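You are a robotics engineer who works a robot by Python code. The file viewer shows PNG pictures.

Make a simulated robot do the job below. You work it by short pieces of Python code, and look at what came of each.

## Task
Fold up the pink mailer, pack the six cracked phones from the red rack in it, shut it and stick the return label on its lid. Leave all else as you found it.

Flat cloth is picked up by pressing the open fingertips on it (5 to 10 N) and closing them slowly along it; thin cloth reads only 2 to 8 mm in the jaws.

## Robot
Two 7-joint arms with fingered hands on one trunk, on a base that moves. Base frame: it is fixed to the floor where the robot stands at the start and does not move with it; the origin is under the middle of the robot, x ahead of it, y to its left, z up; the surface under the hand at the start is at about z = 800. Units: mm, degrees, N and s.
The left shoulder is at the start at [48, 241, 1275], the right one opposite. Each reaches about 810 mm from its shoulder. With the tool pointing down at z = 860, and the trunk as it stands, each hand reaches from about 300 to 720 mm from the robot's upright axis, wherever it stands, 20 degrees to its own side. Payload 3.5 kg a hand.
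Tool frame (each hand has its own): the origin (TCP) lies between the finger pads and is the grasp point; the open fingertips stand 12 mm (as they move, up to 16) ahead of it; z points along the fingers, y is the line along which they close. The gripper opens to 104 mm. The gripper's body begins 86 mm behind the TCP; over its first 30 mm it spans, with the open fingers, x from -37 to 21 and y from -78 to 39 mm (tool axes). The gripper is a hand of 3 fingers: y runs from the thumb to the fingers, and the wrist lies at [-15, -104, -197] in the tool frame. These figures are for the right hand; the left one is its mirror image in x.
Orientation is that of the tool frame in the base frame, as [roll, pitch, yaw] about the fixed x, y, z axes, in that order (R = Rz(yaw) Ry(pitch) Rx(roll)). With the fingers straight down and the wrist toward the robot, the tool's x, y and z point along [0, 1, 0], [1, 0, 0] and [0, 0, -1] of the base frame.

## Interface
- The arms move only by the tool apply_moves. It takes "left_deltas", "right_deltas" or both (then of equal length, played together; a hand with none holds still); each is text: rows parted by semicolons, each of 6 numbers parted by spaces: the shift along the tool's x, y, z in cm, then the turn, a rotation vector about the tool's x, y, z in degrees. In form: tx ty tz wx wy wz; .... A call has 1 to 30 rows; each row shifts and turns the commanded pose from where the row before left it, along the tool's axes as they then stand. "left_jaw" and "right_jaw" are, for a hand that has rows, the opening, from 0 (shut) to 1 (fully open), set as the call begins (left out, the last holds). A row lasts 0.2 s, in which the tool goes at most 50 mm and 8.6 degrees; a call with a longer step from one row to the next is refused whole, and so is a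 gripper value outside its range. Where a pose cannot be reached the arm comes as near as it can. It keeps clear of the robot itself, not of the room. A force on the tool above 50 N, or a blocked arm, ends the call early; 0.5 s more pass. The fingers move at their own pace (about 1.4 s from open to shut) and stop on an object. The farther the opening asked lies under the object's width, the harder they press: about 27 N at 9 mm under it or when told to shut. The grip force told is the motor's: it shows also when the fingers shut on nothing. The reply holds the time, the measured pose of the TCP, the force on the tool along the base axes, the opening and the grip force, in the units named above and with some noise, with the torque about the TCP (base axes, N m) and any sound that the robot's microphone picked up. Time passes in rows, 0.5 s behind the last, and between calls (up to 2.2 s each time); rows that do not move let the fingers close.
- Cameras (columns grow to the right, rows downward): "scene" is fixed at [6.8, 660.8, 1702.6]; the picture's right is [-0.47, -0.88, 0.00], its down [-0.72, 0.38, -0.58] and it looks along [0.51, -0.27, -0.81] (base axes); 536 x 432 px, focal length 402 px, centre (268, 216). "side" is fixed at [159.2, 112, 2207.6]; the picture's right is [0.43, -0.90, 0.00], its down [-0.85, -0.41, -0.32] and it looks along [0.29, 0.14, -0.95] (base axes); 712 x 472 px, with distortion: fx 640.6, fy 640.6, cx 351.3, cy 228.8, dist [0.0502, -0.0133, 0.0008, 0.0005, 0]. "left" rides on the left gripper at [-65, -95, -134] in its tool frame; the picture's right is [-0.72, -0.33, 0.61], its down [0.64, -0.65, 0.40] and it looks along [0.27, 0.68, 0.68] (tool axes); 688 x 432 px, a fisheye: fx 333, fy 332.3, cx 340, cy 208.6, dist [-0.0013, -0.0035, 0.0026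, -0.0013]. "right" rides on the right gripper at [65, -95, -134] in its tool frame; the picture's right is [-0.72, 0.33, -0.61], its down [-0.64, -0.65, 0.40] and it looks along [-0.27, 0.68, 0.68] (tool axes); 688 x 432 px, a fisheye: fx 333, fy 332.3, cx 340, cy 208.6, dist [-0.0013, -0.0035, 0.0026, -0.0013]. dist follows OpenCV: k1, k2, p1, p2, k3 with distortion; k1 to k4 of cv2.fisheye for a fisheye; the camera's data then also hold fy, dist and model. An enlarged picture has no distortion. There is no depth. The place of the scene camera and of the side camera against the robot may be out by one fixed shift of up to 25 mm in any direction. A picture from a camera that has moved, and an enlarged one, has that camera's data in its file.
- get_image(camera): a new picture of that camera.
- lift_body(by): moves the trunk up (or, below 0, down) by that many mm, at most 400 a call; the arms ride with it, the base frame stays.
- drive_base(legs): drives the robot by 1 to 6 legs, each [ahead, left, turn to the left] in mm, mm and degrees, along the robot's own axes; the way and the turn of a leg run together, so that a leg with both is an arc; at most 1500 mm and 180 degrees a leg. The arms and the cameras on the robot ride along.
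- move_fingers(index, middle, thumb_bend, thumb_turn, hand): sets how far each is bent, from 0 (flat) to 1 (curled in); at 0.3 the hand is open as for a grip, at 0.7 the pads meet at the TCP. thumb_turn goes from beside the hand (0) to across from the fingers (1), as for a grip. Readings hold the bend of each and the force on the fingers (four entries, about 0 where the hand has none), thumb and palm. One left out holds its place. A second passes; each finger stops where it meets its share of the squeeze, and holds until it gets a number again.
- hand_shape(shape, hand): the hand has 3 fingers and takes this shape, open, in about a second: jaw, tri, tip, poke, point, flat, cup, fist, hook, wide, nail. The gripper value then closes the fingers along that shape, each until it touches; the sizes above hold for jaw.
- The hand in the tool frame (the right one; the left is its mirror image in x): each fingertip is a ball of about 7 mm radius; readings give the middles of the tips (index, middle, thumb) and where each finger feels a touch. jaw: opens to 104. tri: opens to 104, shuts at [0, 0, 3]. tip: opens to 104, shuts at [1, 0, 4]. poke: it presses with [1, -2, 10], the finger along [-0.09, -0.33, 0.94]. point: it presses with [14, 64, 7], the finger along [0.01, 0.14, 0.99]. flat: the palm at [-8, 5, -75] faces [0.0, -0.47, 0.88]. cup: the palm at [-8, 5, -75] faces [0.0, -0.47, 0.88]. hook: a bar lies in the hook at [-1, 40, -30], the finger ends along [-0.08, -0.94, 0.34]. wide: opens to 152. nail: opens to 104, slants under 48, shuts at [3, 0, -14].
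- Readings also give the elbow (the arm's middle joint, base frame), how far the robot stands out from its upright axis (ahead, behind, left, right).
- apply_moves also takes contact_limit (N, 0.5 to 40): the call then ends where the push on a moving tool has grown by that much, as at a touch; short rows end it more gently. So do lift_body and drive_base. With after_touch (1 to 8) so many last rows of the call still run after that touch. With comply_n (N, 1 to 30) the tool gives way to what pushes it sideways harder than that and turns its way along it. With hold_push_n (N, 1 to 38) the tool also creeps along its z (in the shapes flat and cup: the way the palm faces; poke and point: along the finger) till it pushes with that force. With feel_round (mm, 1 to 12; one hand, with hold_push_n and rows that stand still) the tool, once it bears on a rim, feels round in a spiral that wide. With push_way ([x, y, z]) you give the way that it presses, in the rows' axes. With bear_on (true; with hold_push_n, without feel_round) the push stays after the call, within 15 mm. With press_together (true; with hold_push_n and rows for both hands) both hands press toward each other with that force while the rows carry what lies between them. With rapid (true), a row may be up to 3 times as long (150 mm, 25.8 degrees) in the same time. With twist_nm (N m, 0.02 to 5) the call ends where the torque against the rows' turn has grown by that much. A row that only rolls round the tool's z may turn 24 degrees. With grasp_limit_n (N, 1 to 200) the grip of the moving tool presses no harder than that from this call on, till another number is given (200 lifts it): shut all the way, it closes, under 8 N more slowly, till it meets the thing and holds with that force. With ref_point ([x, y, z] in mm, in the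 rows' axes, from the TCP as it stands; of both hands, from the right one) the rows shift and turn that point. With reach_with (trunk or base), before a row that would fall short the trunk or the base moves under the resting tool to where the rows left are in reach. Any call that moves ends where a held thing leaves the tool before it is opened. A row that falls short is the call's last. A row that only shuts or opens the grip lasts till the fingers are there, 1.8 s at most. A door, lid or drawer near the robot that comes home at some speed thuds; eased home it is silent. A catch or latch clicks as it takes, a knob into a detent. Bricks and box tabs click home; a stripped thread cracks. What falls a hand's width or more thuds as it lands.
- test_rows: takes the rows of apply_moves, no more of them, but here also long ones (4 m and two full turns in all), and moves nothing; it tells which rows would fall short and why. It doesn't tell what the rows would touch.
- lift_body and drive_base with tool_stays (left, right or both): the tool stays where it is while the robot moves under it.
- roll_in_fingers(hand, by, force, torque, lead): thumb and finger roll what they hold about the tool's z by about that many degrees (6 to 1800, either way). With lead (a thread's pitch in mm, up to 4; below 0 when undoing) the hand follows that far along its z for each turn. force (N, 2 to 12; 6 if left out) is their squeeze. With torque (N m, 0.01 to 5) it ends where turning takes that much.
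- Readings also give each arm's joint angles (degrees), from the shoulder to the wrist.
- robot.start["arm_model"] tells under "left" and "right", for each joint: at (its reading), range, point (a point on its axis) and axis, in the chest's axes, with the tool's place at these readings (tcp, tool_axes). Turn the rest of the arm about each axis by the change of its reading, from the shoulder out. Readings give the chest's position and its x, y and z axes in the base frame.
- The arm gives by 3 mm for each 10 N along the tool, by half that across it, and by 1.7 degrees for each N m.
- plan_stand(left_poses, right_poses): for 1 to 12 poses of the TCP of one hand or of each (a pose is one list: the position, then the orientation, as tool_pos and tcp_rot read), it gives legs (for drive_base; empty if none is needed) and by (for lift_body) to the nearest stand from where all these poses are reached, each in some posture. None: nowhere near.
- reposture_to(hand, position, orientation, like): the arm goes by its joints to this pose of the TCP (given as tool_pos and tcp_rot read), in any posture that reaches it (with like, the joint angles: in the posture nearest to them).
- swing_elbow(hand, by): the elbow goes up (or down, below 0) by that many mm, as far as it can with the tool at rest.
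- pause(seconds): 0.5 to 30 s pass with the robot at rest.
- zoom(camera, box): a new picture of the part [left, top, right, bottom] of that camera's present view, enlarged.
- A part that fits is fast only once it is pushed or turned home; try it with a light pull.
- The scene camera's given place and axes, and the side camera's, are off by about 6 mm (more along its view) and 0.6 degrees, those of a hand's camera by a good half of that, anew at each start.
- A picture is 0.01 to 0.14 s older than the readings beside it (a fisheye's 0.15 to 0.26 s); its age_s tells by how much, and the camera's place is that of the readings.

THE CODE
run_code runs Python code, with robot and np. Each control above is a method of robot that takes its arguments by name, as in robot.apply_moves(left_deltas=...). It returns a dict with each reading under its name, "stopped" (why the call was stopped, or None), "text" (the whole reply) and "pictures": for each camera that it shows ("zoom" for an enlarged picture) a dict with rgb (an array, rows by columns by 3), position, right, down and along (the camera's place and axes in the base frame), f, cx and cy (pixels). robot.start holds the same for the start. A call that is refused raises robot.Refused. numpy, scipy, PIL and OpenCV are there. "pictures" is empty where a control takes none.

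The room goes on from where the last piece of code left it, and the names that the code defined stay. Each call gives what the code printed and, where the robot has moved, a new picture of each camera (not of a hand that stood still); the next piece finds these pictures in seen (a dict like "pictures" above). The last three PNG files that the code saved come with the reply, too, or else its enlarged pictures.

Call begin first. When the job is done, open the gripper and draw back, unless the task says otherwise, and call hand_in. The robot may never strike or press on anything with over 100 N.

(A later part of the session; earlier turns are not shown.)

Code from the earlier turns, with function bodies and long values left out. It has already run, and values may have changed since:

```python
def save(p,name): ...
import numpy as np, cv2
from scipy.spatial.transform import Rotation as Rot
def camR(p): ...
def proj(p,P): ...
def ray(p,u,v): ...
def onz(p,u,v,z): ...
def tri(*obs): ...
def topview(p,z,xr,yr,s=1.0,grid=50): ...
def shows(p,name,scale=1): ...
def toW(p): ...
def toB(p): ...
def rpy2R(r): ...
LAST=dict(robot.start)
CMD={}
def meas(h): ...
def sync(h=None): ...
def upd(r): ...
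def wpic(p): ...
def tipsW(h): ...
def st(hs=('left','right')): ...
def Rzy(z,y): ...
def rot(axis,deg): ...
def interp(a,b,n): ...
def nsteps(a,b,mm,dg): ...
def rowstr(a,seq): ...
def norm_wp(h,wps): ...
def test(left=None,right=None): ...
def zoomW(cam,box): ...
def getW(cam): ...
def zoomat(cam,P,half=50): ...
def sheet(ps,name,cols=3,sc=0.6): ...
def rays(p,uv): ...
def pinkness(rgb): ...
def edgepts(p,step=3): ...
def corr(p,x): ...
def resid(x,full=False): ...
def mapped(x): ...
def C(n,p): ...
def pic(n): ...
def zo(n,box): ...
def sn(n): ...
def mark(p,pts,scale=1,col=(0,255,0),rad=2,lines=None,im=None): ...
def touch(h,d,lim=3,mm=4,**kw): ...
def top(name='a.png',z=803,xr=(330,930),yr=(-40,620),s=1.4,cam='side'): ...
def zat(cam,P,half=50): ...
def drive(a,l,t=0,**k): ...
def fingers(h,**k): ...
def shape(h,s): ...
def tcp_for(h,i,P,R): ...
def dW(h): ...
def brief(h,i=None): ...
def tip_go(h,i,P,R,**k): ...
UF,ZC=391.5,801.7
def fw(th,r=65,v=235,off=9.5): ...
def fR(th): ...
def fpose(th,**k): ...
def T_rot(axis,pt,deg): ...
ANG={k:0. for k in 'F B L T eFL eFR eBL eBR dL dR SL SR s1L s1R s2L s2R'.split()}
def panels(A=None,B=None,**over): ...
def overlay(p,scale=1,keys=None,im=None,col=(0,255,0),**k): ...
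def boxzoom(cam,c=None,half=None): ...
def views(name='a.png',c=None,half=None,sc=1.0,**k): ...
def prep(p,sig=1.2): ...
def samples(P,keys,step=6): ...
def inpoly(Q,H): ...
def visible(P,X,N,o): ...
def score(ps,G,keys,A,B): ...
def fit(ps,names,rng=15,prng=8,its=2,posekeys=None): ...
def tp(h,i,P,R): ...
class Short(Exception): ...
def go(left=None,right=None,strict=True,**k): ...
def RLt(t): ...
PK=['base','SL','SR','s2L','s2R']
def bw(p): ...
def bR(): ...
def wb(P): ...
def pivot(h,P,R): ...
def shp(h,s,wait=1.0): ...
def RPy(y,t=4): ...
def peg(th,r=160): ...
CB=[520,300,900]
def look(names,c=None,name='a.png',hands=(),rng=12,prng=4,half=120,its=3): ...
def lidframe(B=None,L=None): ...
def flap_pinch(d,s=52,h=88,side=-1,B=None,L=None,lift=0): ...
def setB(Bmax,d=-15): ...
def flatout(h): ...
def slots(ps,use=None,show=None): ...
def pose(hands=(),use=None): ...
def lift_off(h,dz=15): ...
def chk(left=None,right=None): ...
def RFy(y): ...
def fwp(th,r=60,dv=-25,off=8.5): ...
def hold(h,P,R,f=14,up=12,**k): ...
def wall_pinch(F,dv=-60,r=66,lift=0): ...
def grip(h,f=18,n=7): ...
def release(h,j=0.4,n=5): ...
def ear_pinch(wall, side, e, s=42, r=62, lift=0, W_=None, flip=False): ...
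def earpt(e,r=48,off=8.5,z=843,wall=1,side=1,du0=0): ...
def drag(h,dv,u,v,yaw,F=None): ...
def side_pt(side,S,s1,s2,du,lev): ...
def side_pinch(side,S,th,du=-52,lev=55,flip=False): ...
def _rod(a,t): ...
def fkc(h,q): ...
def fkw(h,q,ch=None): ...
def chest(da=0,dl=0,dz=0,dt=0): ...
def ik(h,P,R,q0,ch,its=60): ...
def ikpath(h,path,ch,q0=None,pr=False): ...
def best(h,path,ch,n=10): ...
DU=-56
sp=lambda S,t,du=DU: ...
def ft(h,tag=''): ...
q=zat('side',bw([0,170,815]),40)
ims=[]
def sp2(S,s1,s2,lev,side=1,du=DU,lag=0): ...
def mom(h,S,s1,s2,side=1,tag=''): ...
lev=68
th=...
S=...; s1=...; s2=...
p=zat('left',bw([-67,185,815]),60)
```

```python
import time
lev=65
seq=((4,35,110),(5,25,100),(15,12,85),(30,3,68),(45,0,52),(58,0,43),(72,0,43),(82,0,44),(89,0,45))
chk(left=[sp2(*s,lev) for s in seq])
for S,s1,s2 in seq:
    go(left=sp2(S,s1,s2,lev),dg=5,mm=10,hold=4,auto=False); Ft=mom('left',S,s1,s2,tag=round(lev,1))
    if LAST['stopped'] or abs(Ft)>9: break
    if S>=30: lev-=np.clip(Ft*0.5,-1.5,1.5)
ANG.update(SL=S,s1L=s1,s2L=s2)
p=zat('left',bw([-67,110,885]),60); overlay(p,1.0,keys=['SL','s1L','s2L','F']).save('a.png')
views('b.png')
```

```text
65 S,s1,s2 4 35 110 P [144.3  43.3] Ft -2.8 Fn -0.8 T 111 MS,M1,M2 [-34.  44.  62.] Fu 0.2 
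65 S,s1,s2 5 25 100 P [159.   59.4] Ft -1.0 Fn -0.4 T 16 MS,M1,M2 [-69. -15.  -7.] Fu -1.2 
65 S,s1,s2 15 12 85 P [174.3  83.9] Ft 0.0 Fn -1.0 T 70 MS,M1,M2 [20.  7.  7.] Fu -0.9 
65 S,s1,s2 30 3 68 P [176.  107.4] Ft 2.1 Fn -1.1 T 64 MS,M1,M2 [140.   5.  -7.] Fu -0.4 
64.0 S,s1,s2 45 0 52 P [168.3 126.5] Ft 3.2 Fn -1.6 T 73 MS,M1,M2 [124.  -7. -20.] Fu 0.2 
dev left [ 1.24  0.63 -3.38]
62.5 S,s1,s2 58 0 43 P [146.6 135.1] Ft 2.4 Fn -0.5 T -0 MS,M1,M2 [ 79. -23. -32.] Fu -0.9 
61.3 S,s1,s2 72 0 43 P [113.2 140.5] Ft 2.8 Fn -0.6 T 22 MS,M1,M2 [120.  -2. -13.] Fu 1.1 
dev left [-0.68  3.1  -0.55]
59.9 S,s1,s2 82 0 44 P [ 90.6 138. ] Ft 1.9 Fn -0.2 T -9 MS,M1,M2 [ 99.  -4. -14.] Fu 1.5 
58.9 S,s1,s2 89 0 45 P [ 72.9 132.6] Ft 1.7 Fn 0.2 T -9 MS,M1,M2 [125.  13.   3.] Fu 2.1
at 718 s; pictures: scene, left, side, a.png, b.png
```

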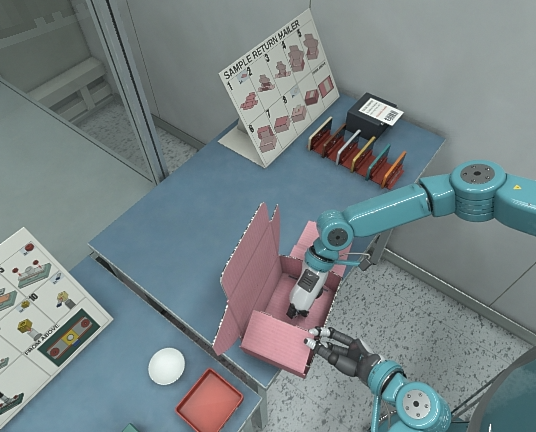

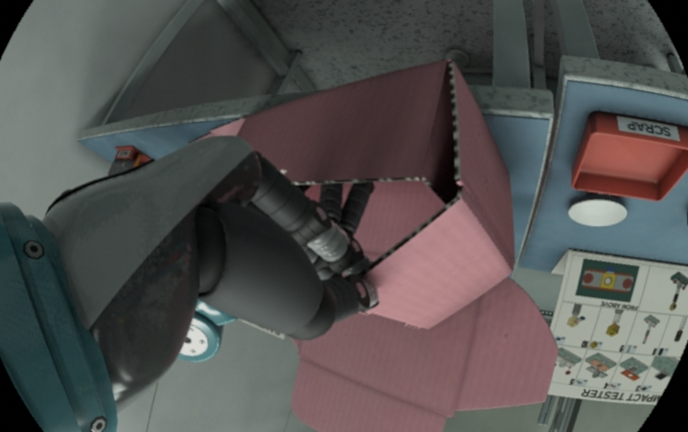

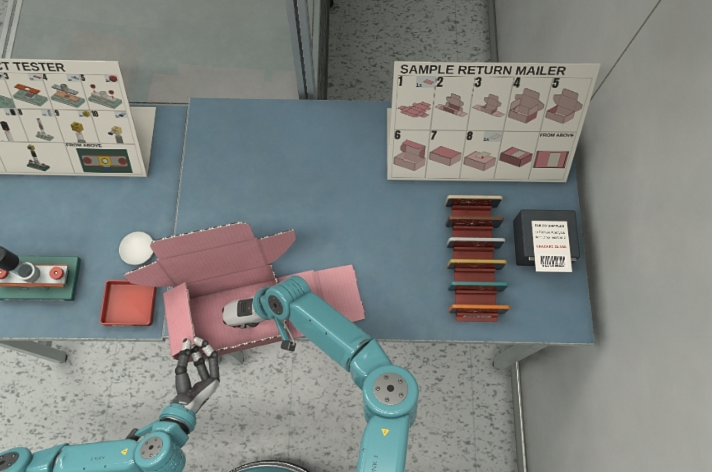

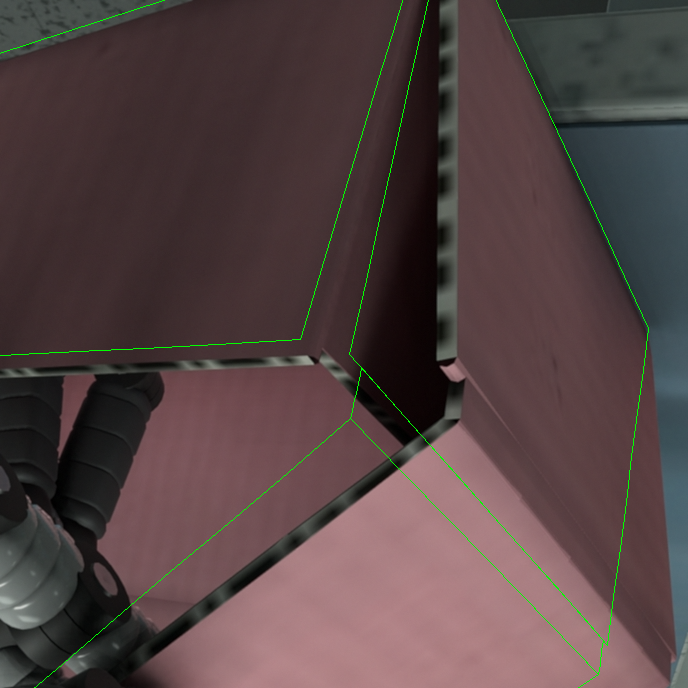

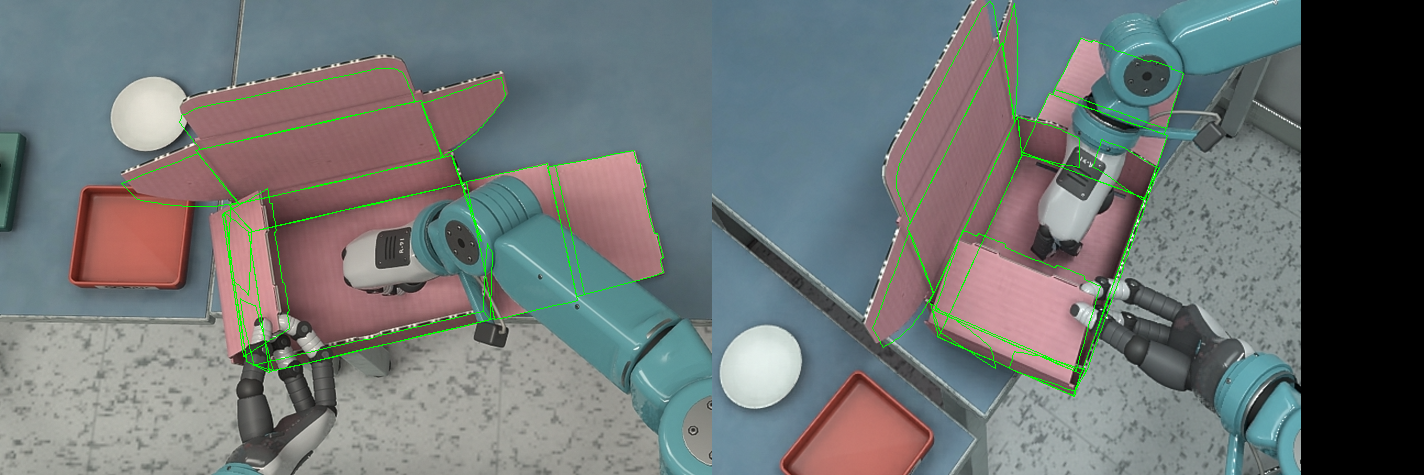

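```python
ANG.update(SL=77,s1L=2,s2L=60,B=83,L=-2,F=89)
look(['SL','s2L','B','L','F'],name='a.png',hands=('left',),rng=8,prng=1)
print(wb(meas('left')[0]))
```

```text
{'u': 454.7, 'v': 304.9, 'yaw': 14.0, 'z': 801.7} {'F': 89.0, 'B': 83.6, 'L': -1.5, 'eFL': 84.4, 'eFR': 76.2, 'eBL': 80.0, 'eBR': 83.3, 'dR': -16.1, 'SL': 80.6, 's1L': 2, 's2L': 53.4}
[-54.91  72.9  934.3 ]
at 718 s; pictures: a.png
```

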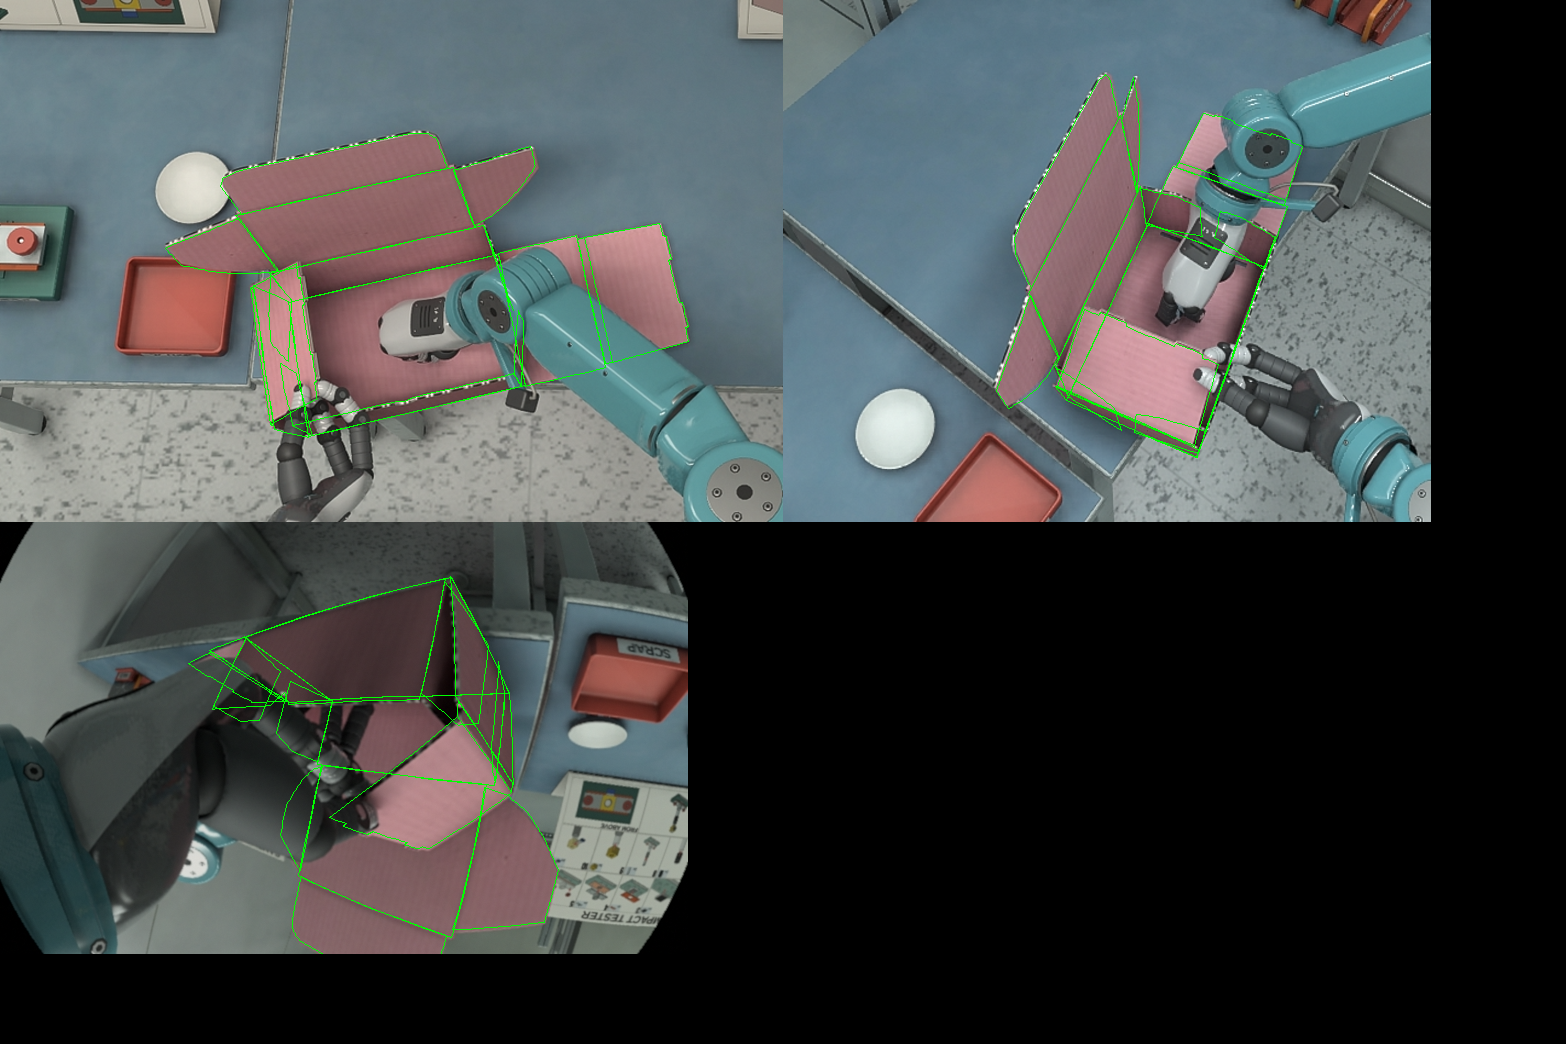

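```python
def about(h,P0,ax,deg,base=None):
    p,R=base or CMD[h]; Q=rot(np.asarray(ax,float),deg); return (P0+Q@(p-P0),Q@R)
uax=bR()@np.array([1.,0,0]); H0=bw([0,110,ZC])
b0=CMD['left']
for d in (5,10):
    go(left=about('left',H0,uax,d,b0),dg=3,mm=8,hold=4,auto=False); mom('left',80+d,2,53); 
go(left=[about('left',H0,uax,d,b0) for d in (0,-10,-20)],dg=4,mm=10,hold=4,auto=False); mom('left',60,2,53)
release('left',0.3)
p,R=CMD['left']; go(left=(p-45*uax,R),mm=12,hold=3)
ANG.update(SL=58,s1L=8,s2L=58)
look(['SL','s2L','s1L','B','L','F'],name='a.png',hands=('left',),rng=10,prng=1)
```

```text
S,s1,s2 85 2 53 P [ 60.2 127.8] Ft 1.4 Fn 0.1 T -34 MS,M1,M2 [ 67. -33. -43.] Fu 1.2 
 S,s1,s2 90 2 53 P [ 49.  123.2] Ft 1.8 Fn 0.1 T 5 MS,M1,M2 [136.   9.  -3.] Fu 0.9 
 S,s1,s2 60 2 53 P [119.6 136.5] Ft 1.2 Fn -0.7 T 50 MS,M1,M2 [41. -4. -8.] Fu -1.2 
{'u': 454.7, 'v': 304.9, 'yaw': 14.0, 'z': 801.7} {'F': 89.3, 'B': 83.6, 'L': -1.5, 'eFL': 84.4, 'eFR': 76.2, 'eBL': 80.0, 'eBR': 83.3, 'dR': -16.1, 'SL': 58.3, 's1L': 8.6, 's2L': 57.4}
at 727 s; pictures: scene, left, side, a.png
```

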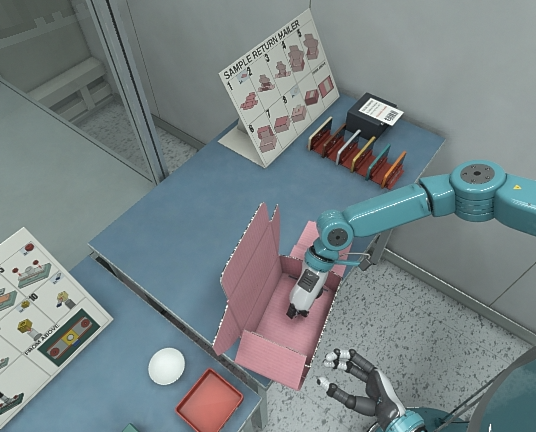

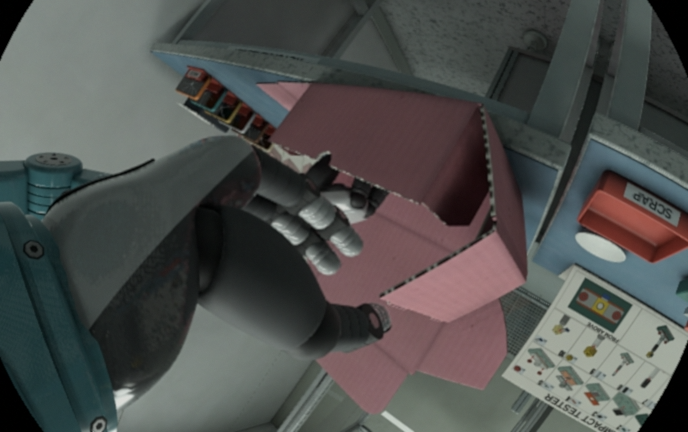

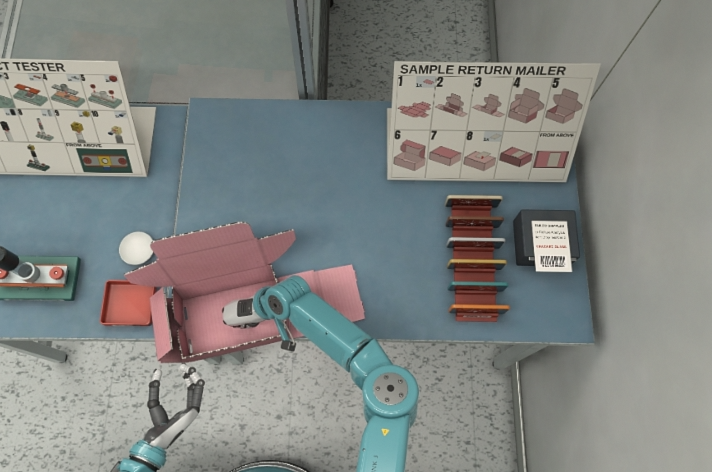

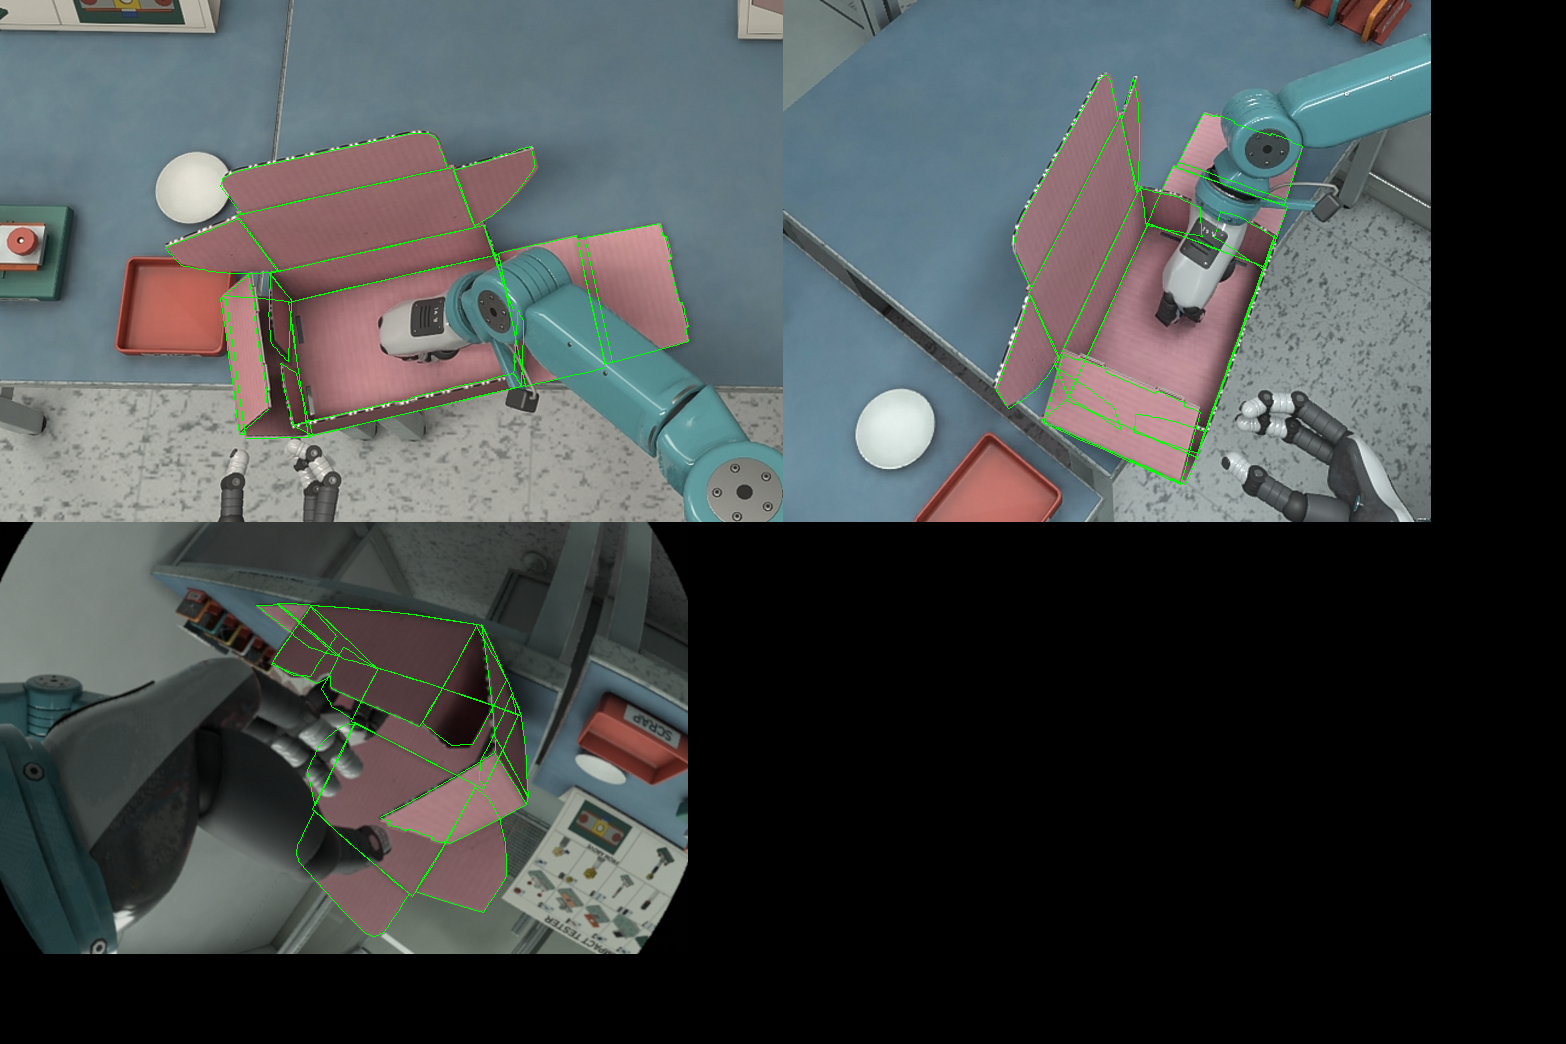

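```python
def Rt(tau,side=1,yaw=0):
    t=np.radians(tau); return bR()@rot('z',yaw*side)@Rzy([0,-side*np.sin(t),-np.cos(t)],[0,-side*np.cos(t),np.sin(t)])
def fpose(h,dv,z,tau,du=10,side=1,ref='f',yaw=0):
    T=np.array(LAST[h+'_fingertips']); c=T[:2].mean(0) if ref=='f' else T[2]
    R=Rt(tau,side,yaw); return (bw([du,side*dv,ZC+z])-R@c,R)
release('left',0.18,4)
p,R=CMD['left']
pa=[(p-25*uax+bR()@np.array([0,70,30.]),R),fpose('left',215,140,45,du=-90),fpose('left',190,101,45)]
pb=[fpose('left',97,101,45),fpose('left',97,90,45),fpose('left',90,45,0),fpose('left',40,60,15)]
print(ikpath('left',pa+pb,chest(),pr=True)[:2]); test(left=pa+pb)
for p,R in pa+pb: print(p,p+R@np.array([15,-104,-197]),p+R@np.array([-65,-95,-134]))
```

```text
[  4.  58. -58. 144. -45. -59. -38.] 75.3 0.0 elb [  -8.  769. 1018.]
[  3.  36.  10. 106. 115. -77. -74.] 0.0 38.0 elb [ -3. 705. 953.]
[ 26.  31.  -3.  76. 111. -81. -84.] 0.0 34.0 elb [ 99. 679. 960.]
[ 30.  23. -10.  79. 104. -73. -79.] 0.0 42.0 elb [119. 637. 948.]
[ 29.  22. -10.  77. 104. -73. -81.] 0.0 42.0 elb [119. 634. 946.]
[ 57.  34. -55.  86.  79. -66. -40.] 0.0 49.0 elb [ 197.  675. 1038.]
[ 52.  31. -50.  83.  87. -57. -49.] 0.0 54.0 elb [ 190.  661. 1016.]
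(np.float64(75.29530428421737), np.float64(0.0))
left hand would fall short: row 1, 2, 3 (row 1: joint 4 at its end (1 is at the shoulder); short by 58.0 mm and 0.0 degrees; another posture of the arm reaches the last pose; with reach_with the robot looks for a place from which the rows are in reach)
left fingertips at the last pose, as now bent (base frame): [[262.0, 499.0, 862.0], [274.0, 510.0, 861.0], [246.0, 528.0, 854.0]]
[286.77 457.42 970.47] [  74.1   495.95 1026.47] [129.33 534.81 949.72]
[309.91 505.08 933.29] [272.9  715.21 999.05] [207.62 646.43 960.86]
[412.99 505.05 894.29] [375.98 715.18 960.05] [310.69 646.41 921.86]
[435.52 414.82 894.29] [398.51 624.95 960.05] [333.22 556.18 921.86]
[435.52 414.82 883.29] [398.51 624.95 949.05] [333.22 556.18 910.86]
[436.79 409.74 850.85] [ 426.14  514.28 1047.85] [350.71 486.17 984.85]
[448.77 361.74 861.55] [ 426.63  512.31 1024.92] [355.07 468.67 966.4 ]
at 729 s; pictures: scene, left, side
```

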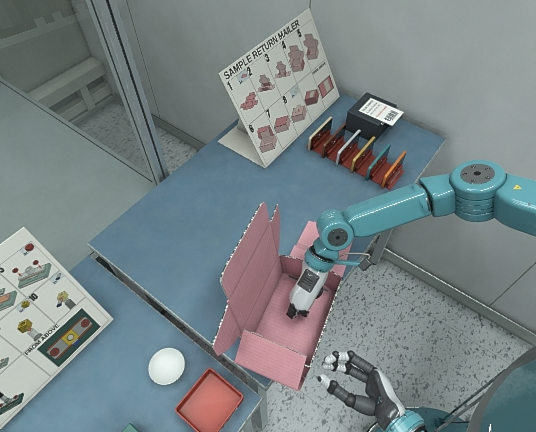

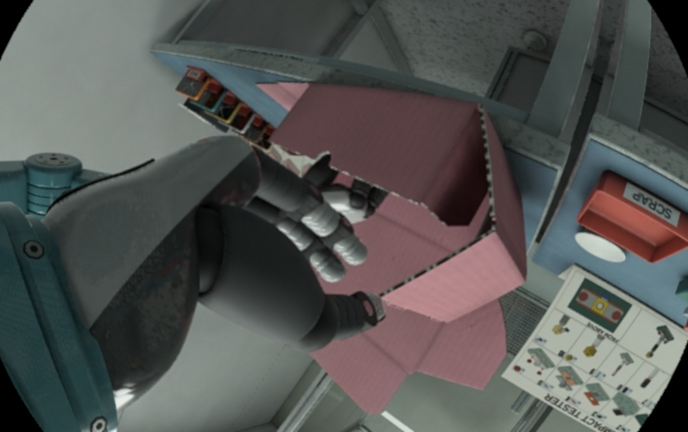

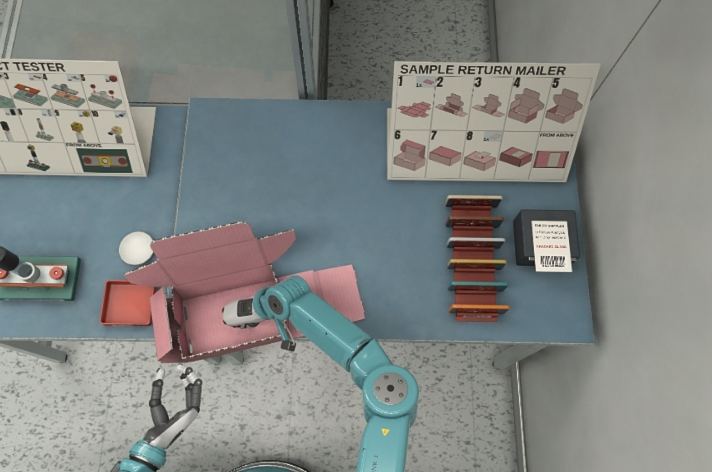

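```python
from scipy.spatial.transform import Slerp
def sl(Ra,Rb,t): return Slerp([0,1],Rot.from_matrix([Ra,Rb]))(t).as_matrix()
p,R=CMD['left']; R1=Rt(45)
pa=[(bw([-102,165,900]),sl(R,R1,0.1)),(bw([-100,215,880]),sl(R,R1,0.3)),(bw([-85,230,885]),sl(R,R1,0.6)),fpose('left',215,110,45,du=-50),fpose('left',190,101,45)]
print(ikpath('left',pa+pb,chest(),pr=True)[:2]); chk(left=pa+pb)
go(left=pa,hold=2,grasp_limit_n=200); go(left=pa[-1],hold=2)
brief('left'); print(LAST['left_joint angles'],LAST['left_fingertips'],LAST['left_bend'],[wb(t) for t in tipsW('left')])
views('a.png')
```

```text
[ 12.  55. -62. 140. -39. -50. -26.] 0.0 4.0 elb [  17.  756. 1003.]
[  8.  74. -52. 139. -31. -27.   2.] 0.0 5.0 elb [   6.  808. 1090.]
[ 27.  83. -58. 126. -15.   8.  29.] 0.0 18.0 elb [  22.  821. 1143.]
[ 43.  69. -65.  92. -10.  53.  64.] 0.0 52.0 elb [  74.  798. 1097.]
[ 51.  57. -66.  76. -16.  58.  70.] 0.0 57.0 elb [ 123.  764. 1070.]
[ 54.  48. -68.  79. -20.  46.  74.] 0.0 65.0 elb [ 156.  731. 1052.]
[ 53.  47. -68.  77. -20.  47.  73.] 0.0 67.0 elb [ 157.  727. 1047.]
[ 80.  40. -92.  86. -80.  45. 140.] 0.0 32.0 elb [ 226.  696. 1120.]
[ 74.  38. -87.  83. -66.  36. 126.] 0.0 46.0 elb [ 222.  689. 1097.]
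(np.float64(0.0360365733807798), np.float64(4.132033489377392))
left tcp [414.4  505.39 892.5 ] F [-0.32  0.26 -0.2 ] ff [0.0, 0.0, 0.0, 0.1, 0.0, 0.0] 
[49.1, 56.3, -62.4, 74.9, -18.4, 59.5, 71.3] [[-6.5, 16.3, 4.5], [10.5, 15.8, 3.8], [-0.8, -17.3, 2.7]] [0.63, 0.63, 0.63, 1.0] [array([  2.91, 189.6 , 900.88]), array([ 19.92, 190.38, 900.99]), array([  8.67, 214.57, 878.34])]
at 735 s; pictures: scene, left, side, a.png
```

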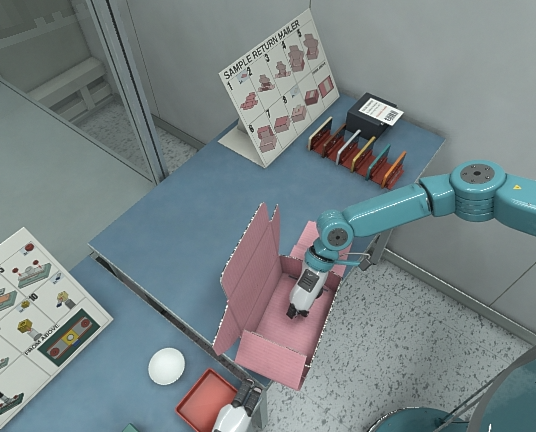

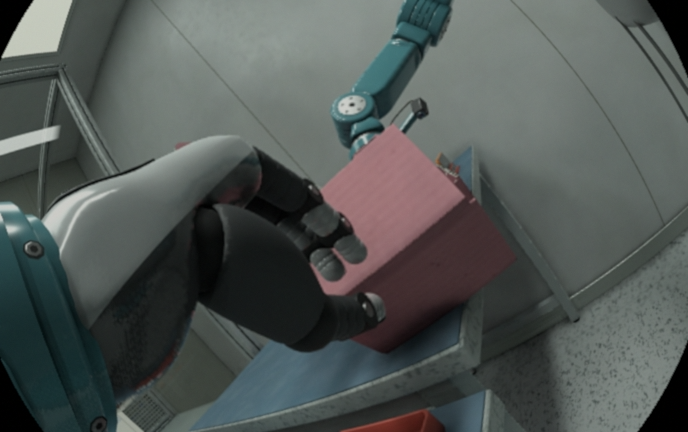

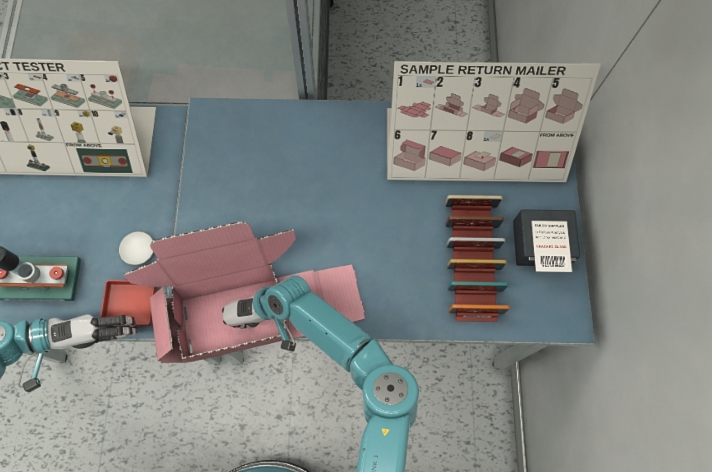

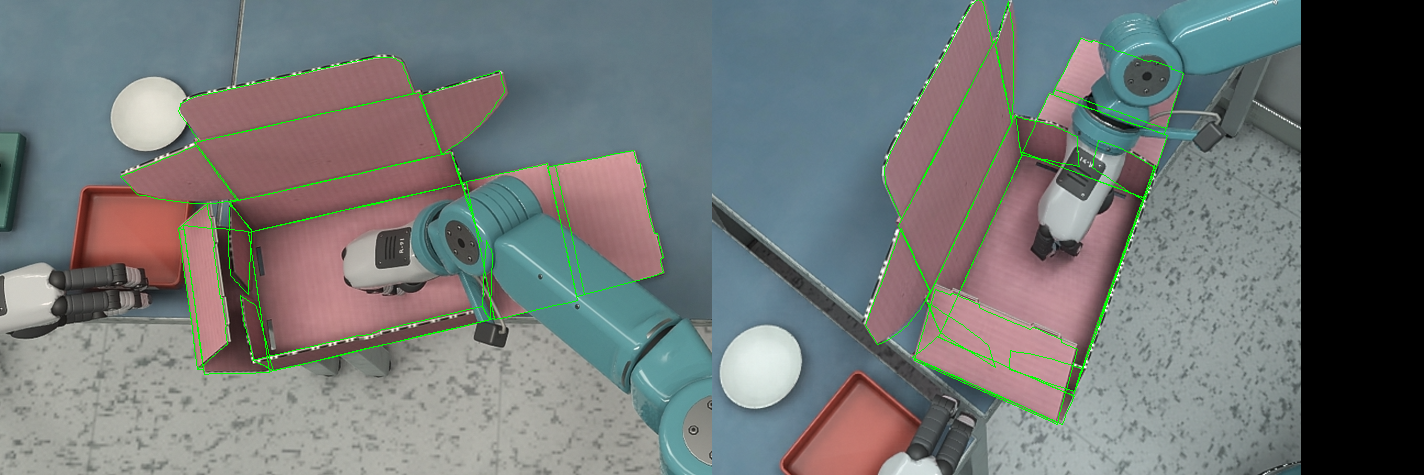

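```python
def ft(h,tag=''):
    Rb=bR().T; T=tipsW(h)
    print(tag,h,'f',wb((T[0]+T[1])/2).round(1)-[0,0,ZC],'th',wb(T[2]).round(1)-[0,0,ZC],'F',(Rb@toW(LAST[h+'_force'])).round(1),'w',LAST[h+'_gripper_width'],'ff',LAST[h+'_finger forces'],LAST['stopped'] or '')
for dv in (150,125,108,100,96):
    go(left=fpose('left',dv,102,45),mm=8,hold=3,auto=False); ft('left',dv)
    if LAST['stopped'] or np.linalg.norm(LAST['left_force'])>12: break
ANG.update(SL=89,s1L=25,s2L=70)
look(['SL','s2L','s1L','B','F'],name='a.png',hands=('right','left'),rng=12,prng=1)
```

```text
150 left f [ 11.2 148.5 102. ] th [  8.6 173.1  79.4] F [-0.2 -0.7 -0.3] w 18.2 ff [0.0, 0.0, 0.0, 0.0, 0.0, 0.1] 
125 left f [ 11.6 125.1 101.5] th [  9.8 149.6  78.3] F [-0.1  1.1  1.3] w 17.6 ff [0.0, 1.1, 0.0, 0.0, 0.0, 0.0] 
108 left f [ 10.9 108.6 101.4] th [  9.1 133.6  78.3] F [-0.5  0.5  0.3] w 18.9 ff [0.0, 0.6, 0.1, 0.0, 0.4, 0.1] 
100 left f [ 10.1 101.2 101.7] th [  8.1 125.8  79.4] F [0.1 0.9 0.9] w 18.3 ff [0.1, 0.3, 0.0, 0.0, 0.7, 0.0] 
96 left f [ 11.   98.  100.5] th [  9.1 121.4  79. ] F [-0.3  1.1  0.1] w 20.5 ff [0.0, 0.3, 0.1, 0.0, 0.9, 0.1] 
{'u': 454.7, 'v': 304.9, 'yaw': 14.0, 'z': 801.7} {'F': 88.9, 'B': 83.1, 'L': -1.5, 'eFL': 84.4, 'eFR': 76.2, 'eBL': 80.0, 'eBR': 83.3, 'dR': -16.1, 'SL': 87.7, 's1L': 22.6, 's2L': 56.6}
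at 742 s; pictures: scene, left, side, a.png
```

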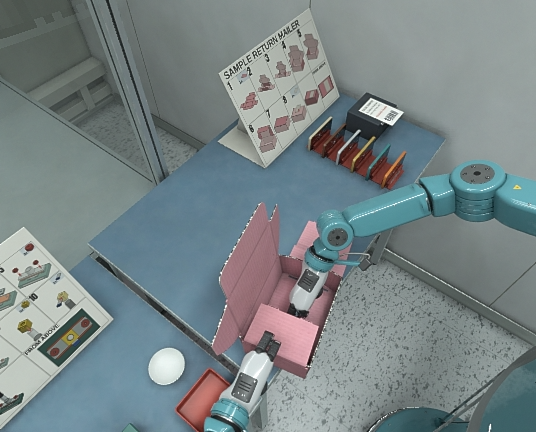

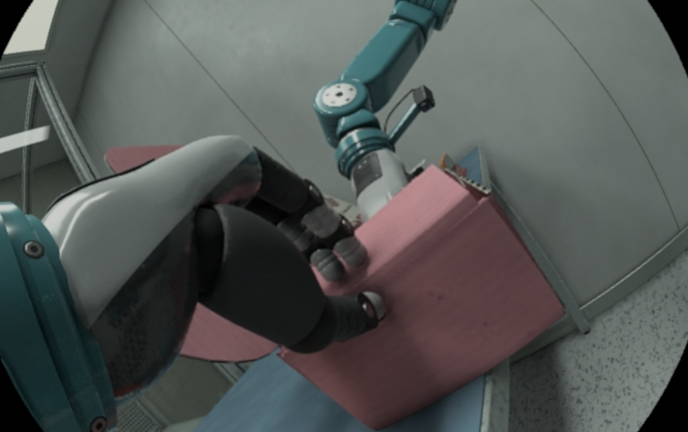

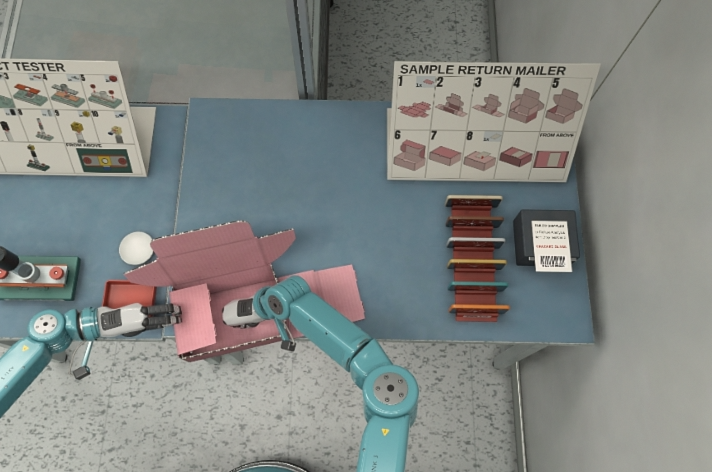

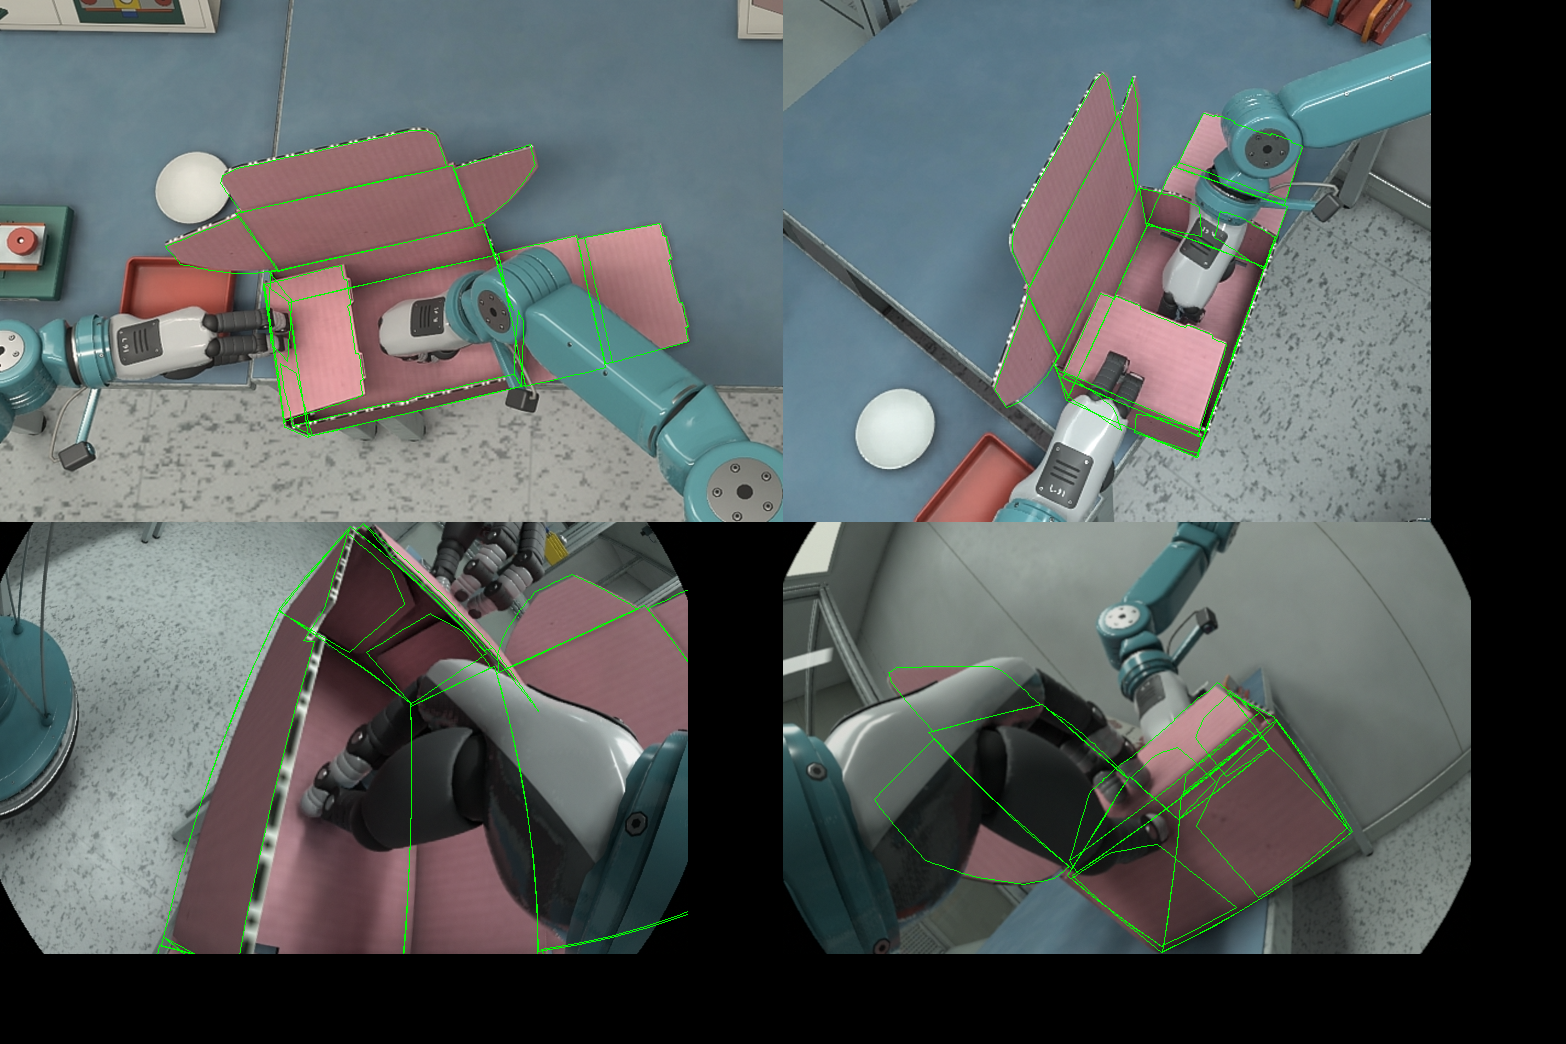

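```python
b0=CMD['left']; vax=bR()@np.array([0,1.,0])
for dz in (2,4,6,8,10,12):
    r=go(left=(b0[0]-[0,0,dz]-1.0*vax,b0[1]),mm=2,hold=3,auto=False); ft('left',dz)
    if LAST['stopped'] or np.linalg.norm(LAST['left_force'])>28: break
ANG.update(SL=89,s1L=50,s2L=80)
p=zat('left',bw([-67,105,885]),50); q=zat('side',bw([0,80,860]),40); s=zat('scene',bw([0,80,860]),45)
sheet([np.array(overlay(x,0.8,keys=['SL','s1L','s2L'])) for x in (p,q,s)],'a.png',3,1)
```

```text
2 left f [12.9 97.7 98.9] th [ 11.4 118.8  78.1] F [0.8 0.7 1.4] w 16.1 ff [0.4, 1.4, 0.1, 0.0, 0.2, 0.0] 
4 left f [12.5 97.3 98.5] th [ 11.  118.5  77.7] F [0.4 1.2 2.9] w 16.2 ff [0.9, 1.5, 0.0, 0.0, 0.3, 0.0] 
6 left f [12.  98.3 95.8] th [ 10.5 119.4  75. ] F [-0.3  0.5  2.6] w 16.2 ff [1.5, 1.5, 0.0, 0.1, 0.2, 0.0] 
8 left f [12.  96.1 94.1] th [ 10.7 118.2  73.7] F [-0.4  0.2  3.4] w 16.4 ff [2.4, 1.7, 0.0, 0.0, 0.1, 0.0] 
dev left [ 3.15 -0.53  0.74]
10 left f [13.1 95.4 92. ] th [ 11.8 117.3  71.5] F [-0.5  0.2  5.4] w 16.4 ff [3.0, 1.8, 0.0, 0.0, 0.2, 0.0] 
dev left [ 2.76 -0.9   1.54]
12 left f [12.9 94.7 90.7] th [ 11.3 117.1  70.3] F [-1.4  0.8  6.4] w 16.5 ff [3.2, 2.3, 0.0, 0.0, 0.5, 0.1]
at 748 s; pictures: scene, left, side, a.png
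```

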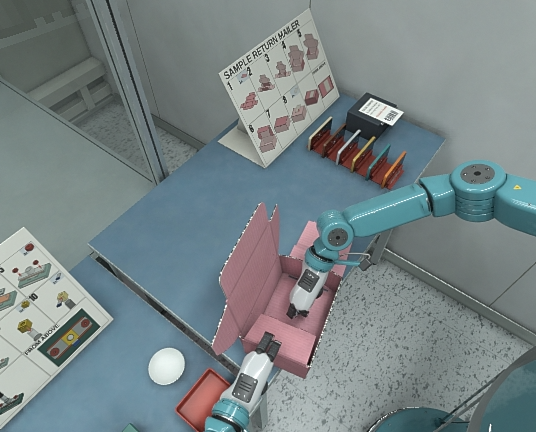

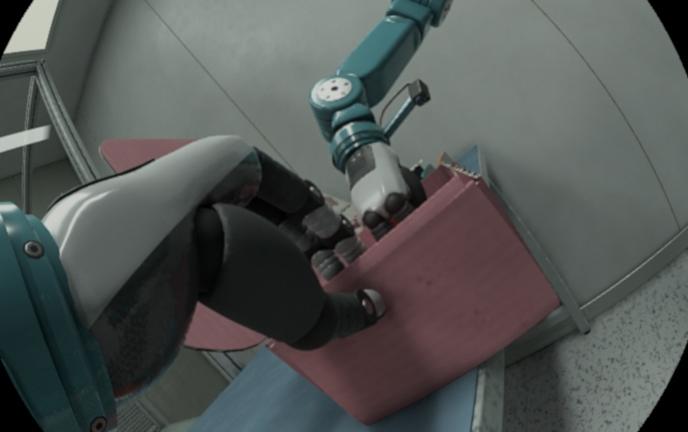

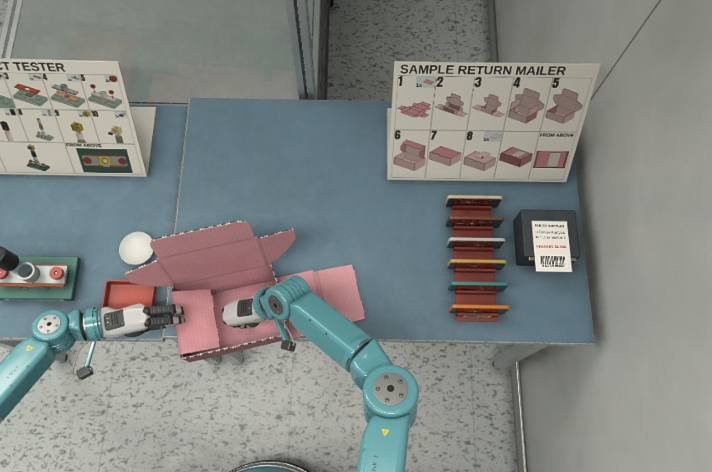

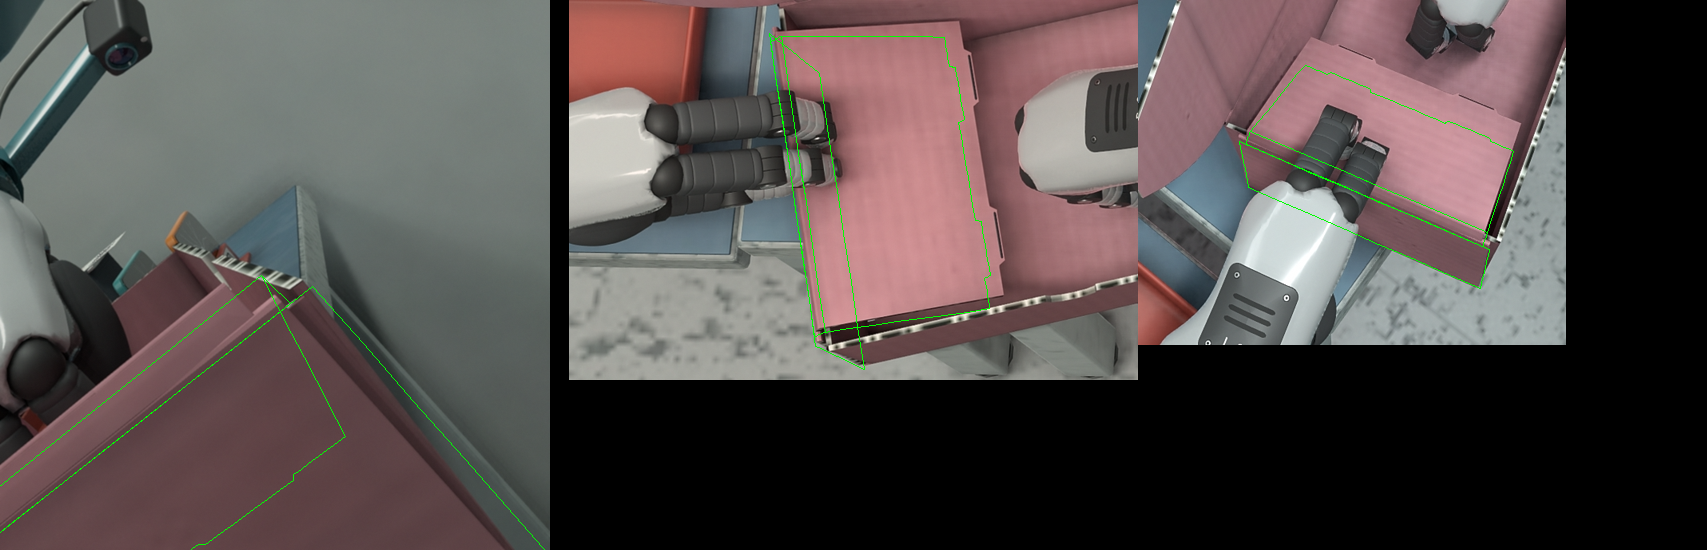

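```python
print(PK,CB)
ANG.update(SL=90,s1L=45,s2L=70)
look(['u','v','yaw','SL','s2L','s1L','B','F'],name='a.png',hands=('right','left'),rng=10,prng=5)
```

```text
['base', 'SL', 'SR', 's2L', 's2R'] [520, 300, 900]
{'u': 457.2, 'v': 306.4, 'yaw': 13.7, 'z': 801.7} {'F': 87.2, 'B': 83.7, 'L': -1.5, 'eFL': 84.4, 'eFR': 76.2, 'eBL': 80.0, 'eBR': 83.3, 'dR': -16.1, 'SL': 88.6, 's1L': 45.0, 's2L': 69.3}
at 748 s; pictures: a.png
```

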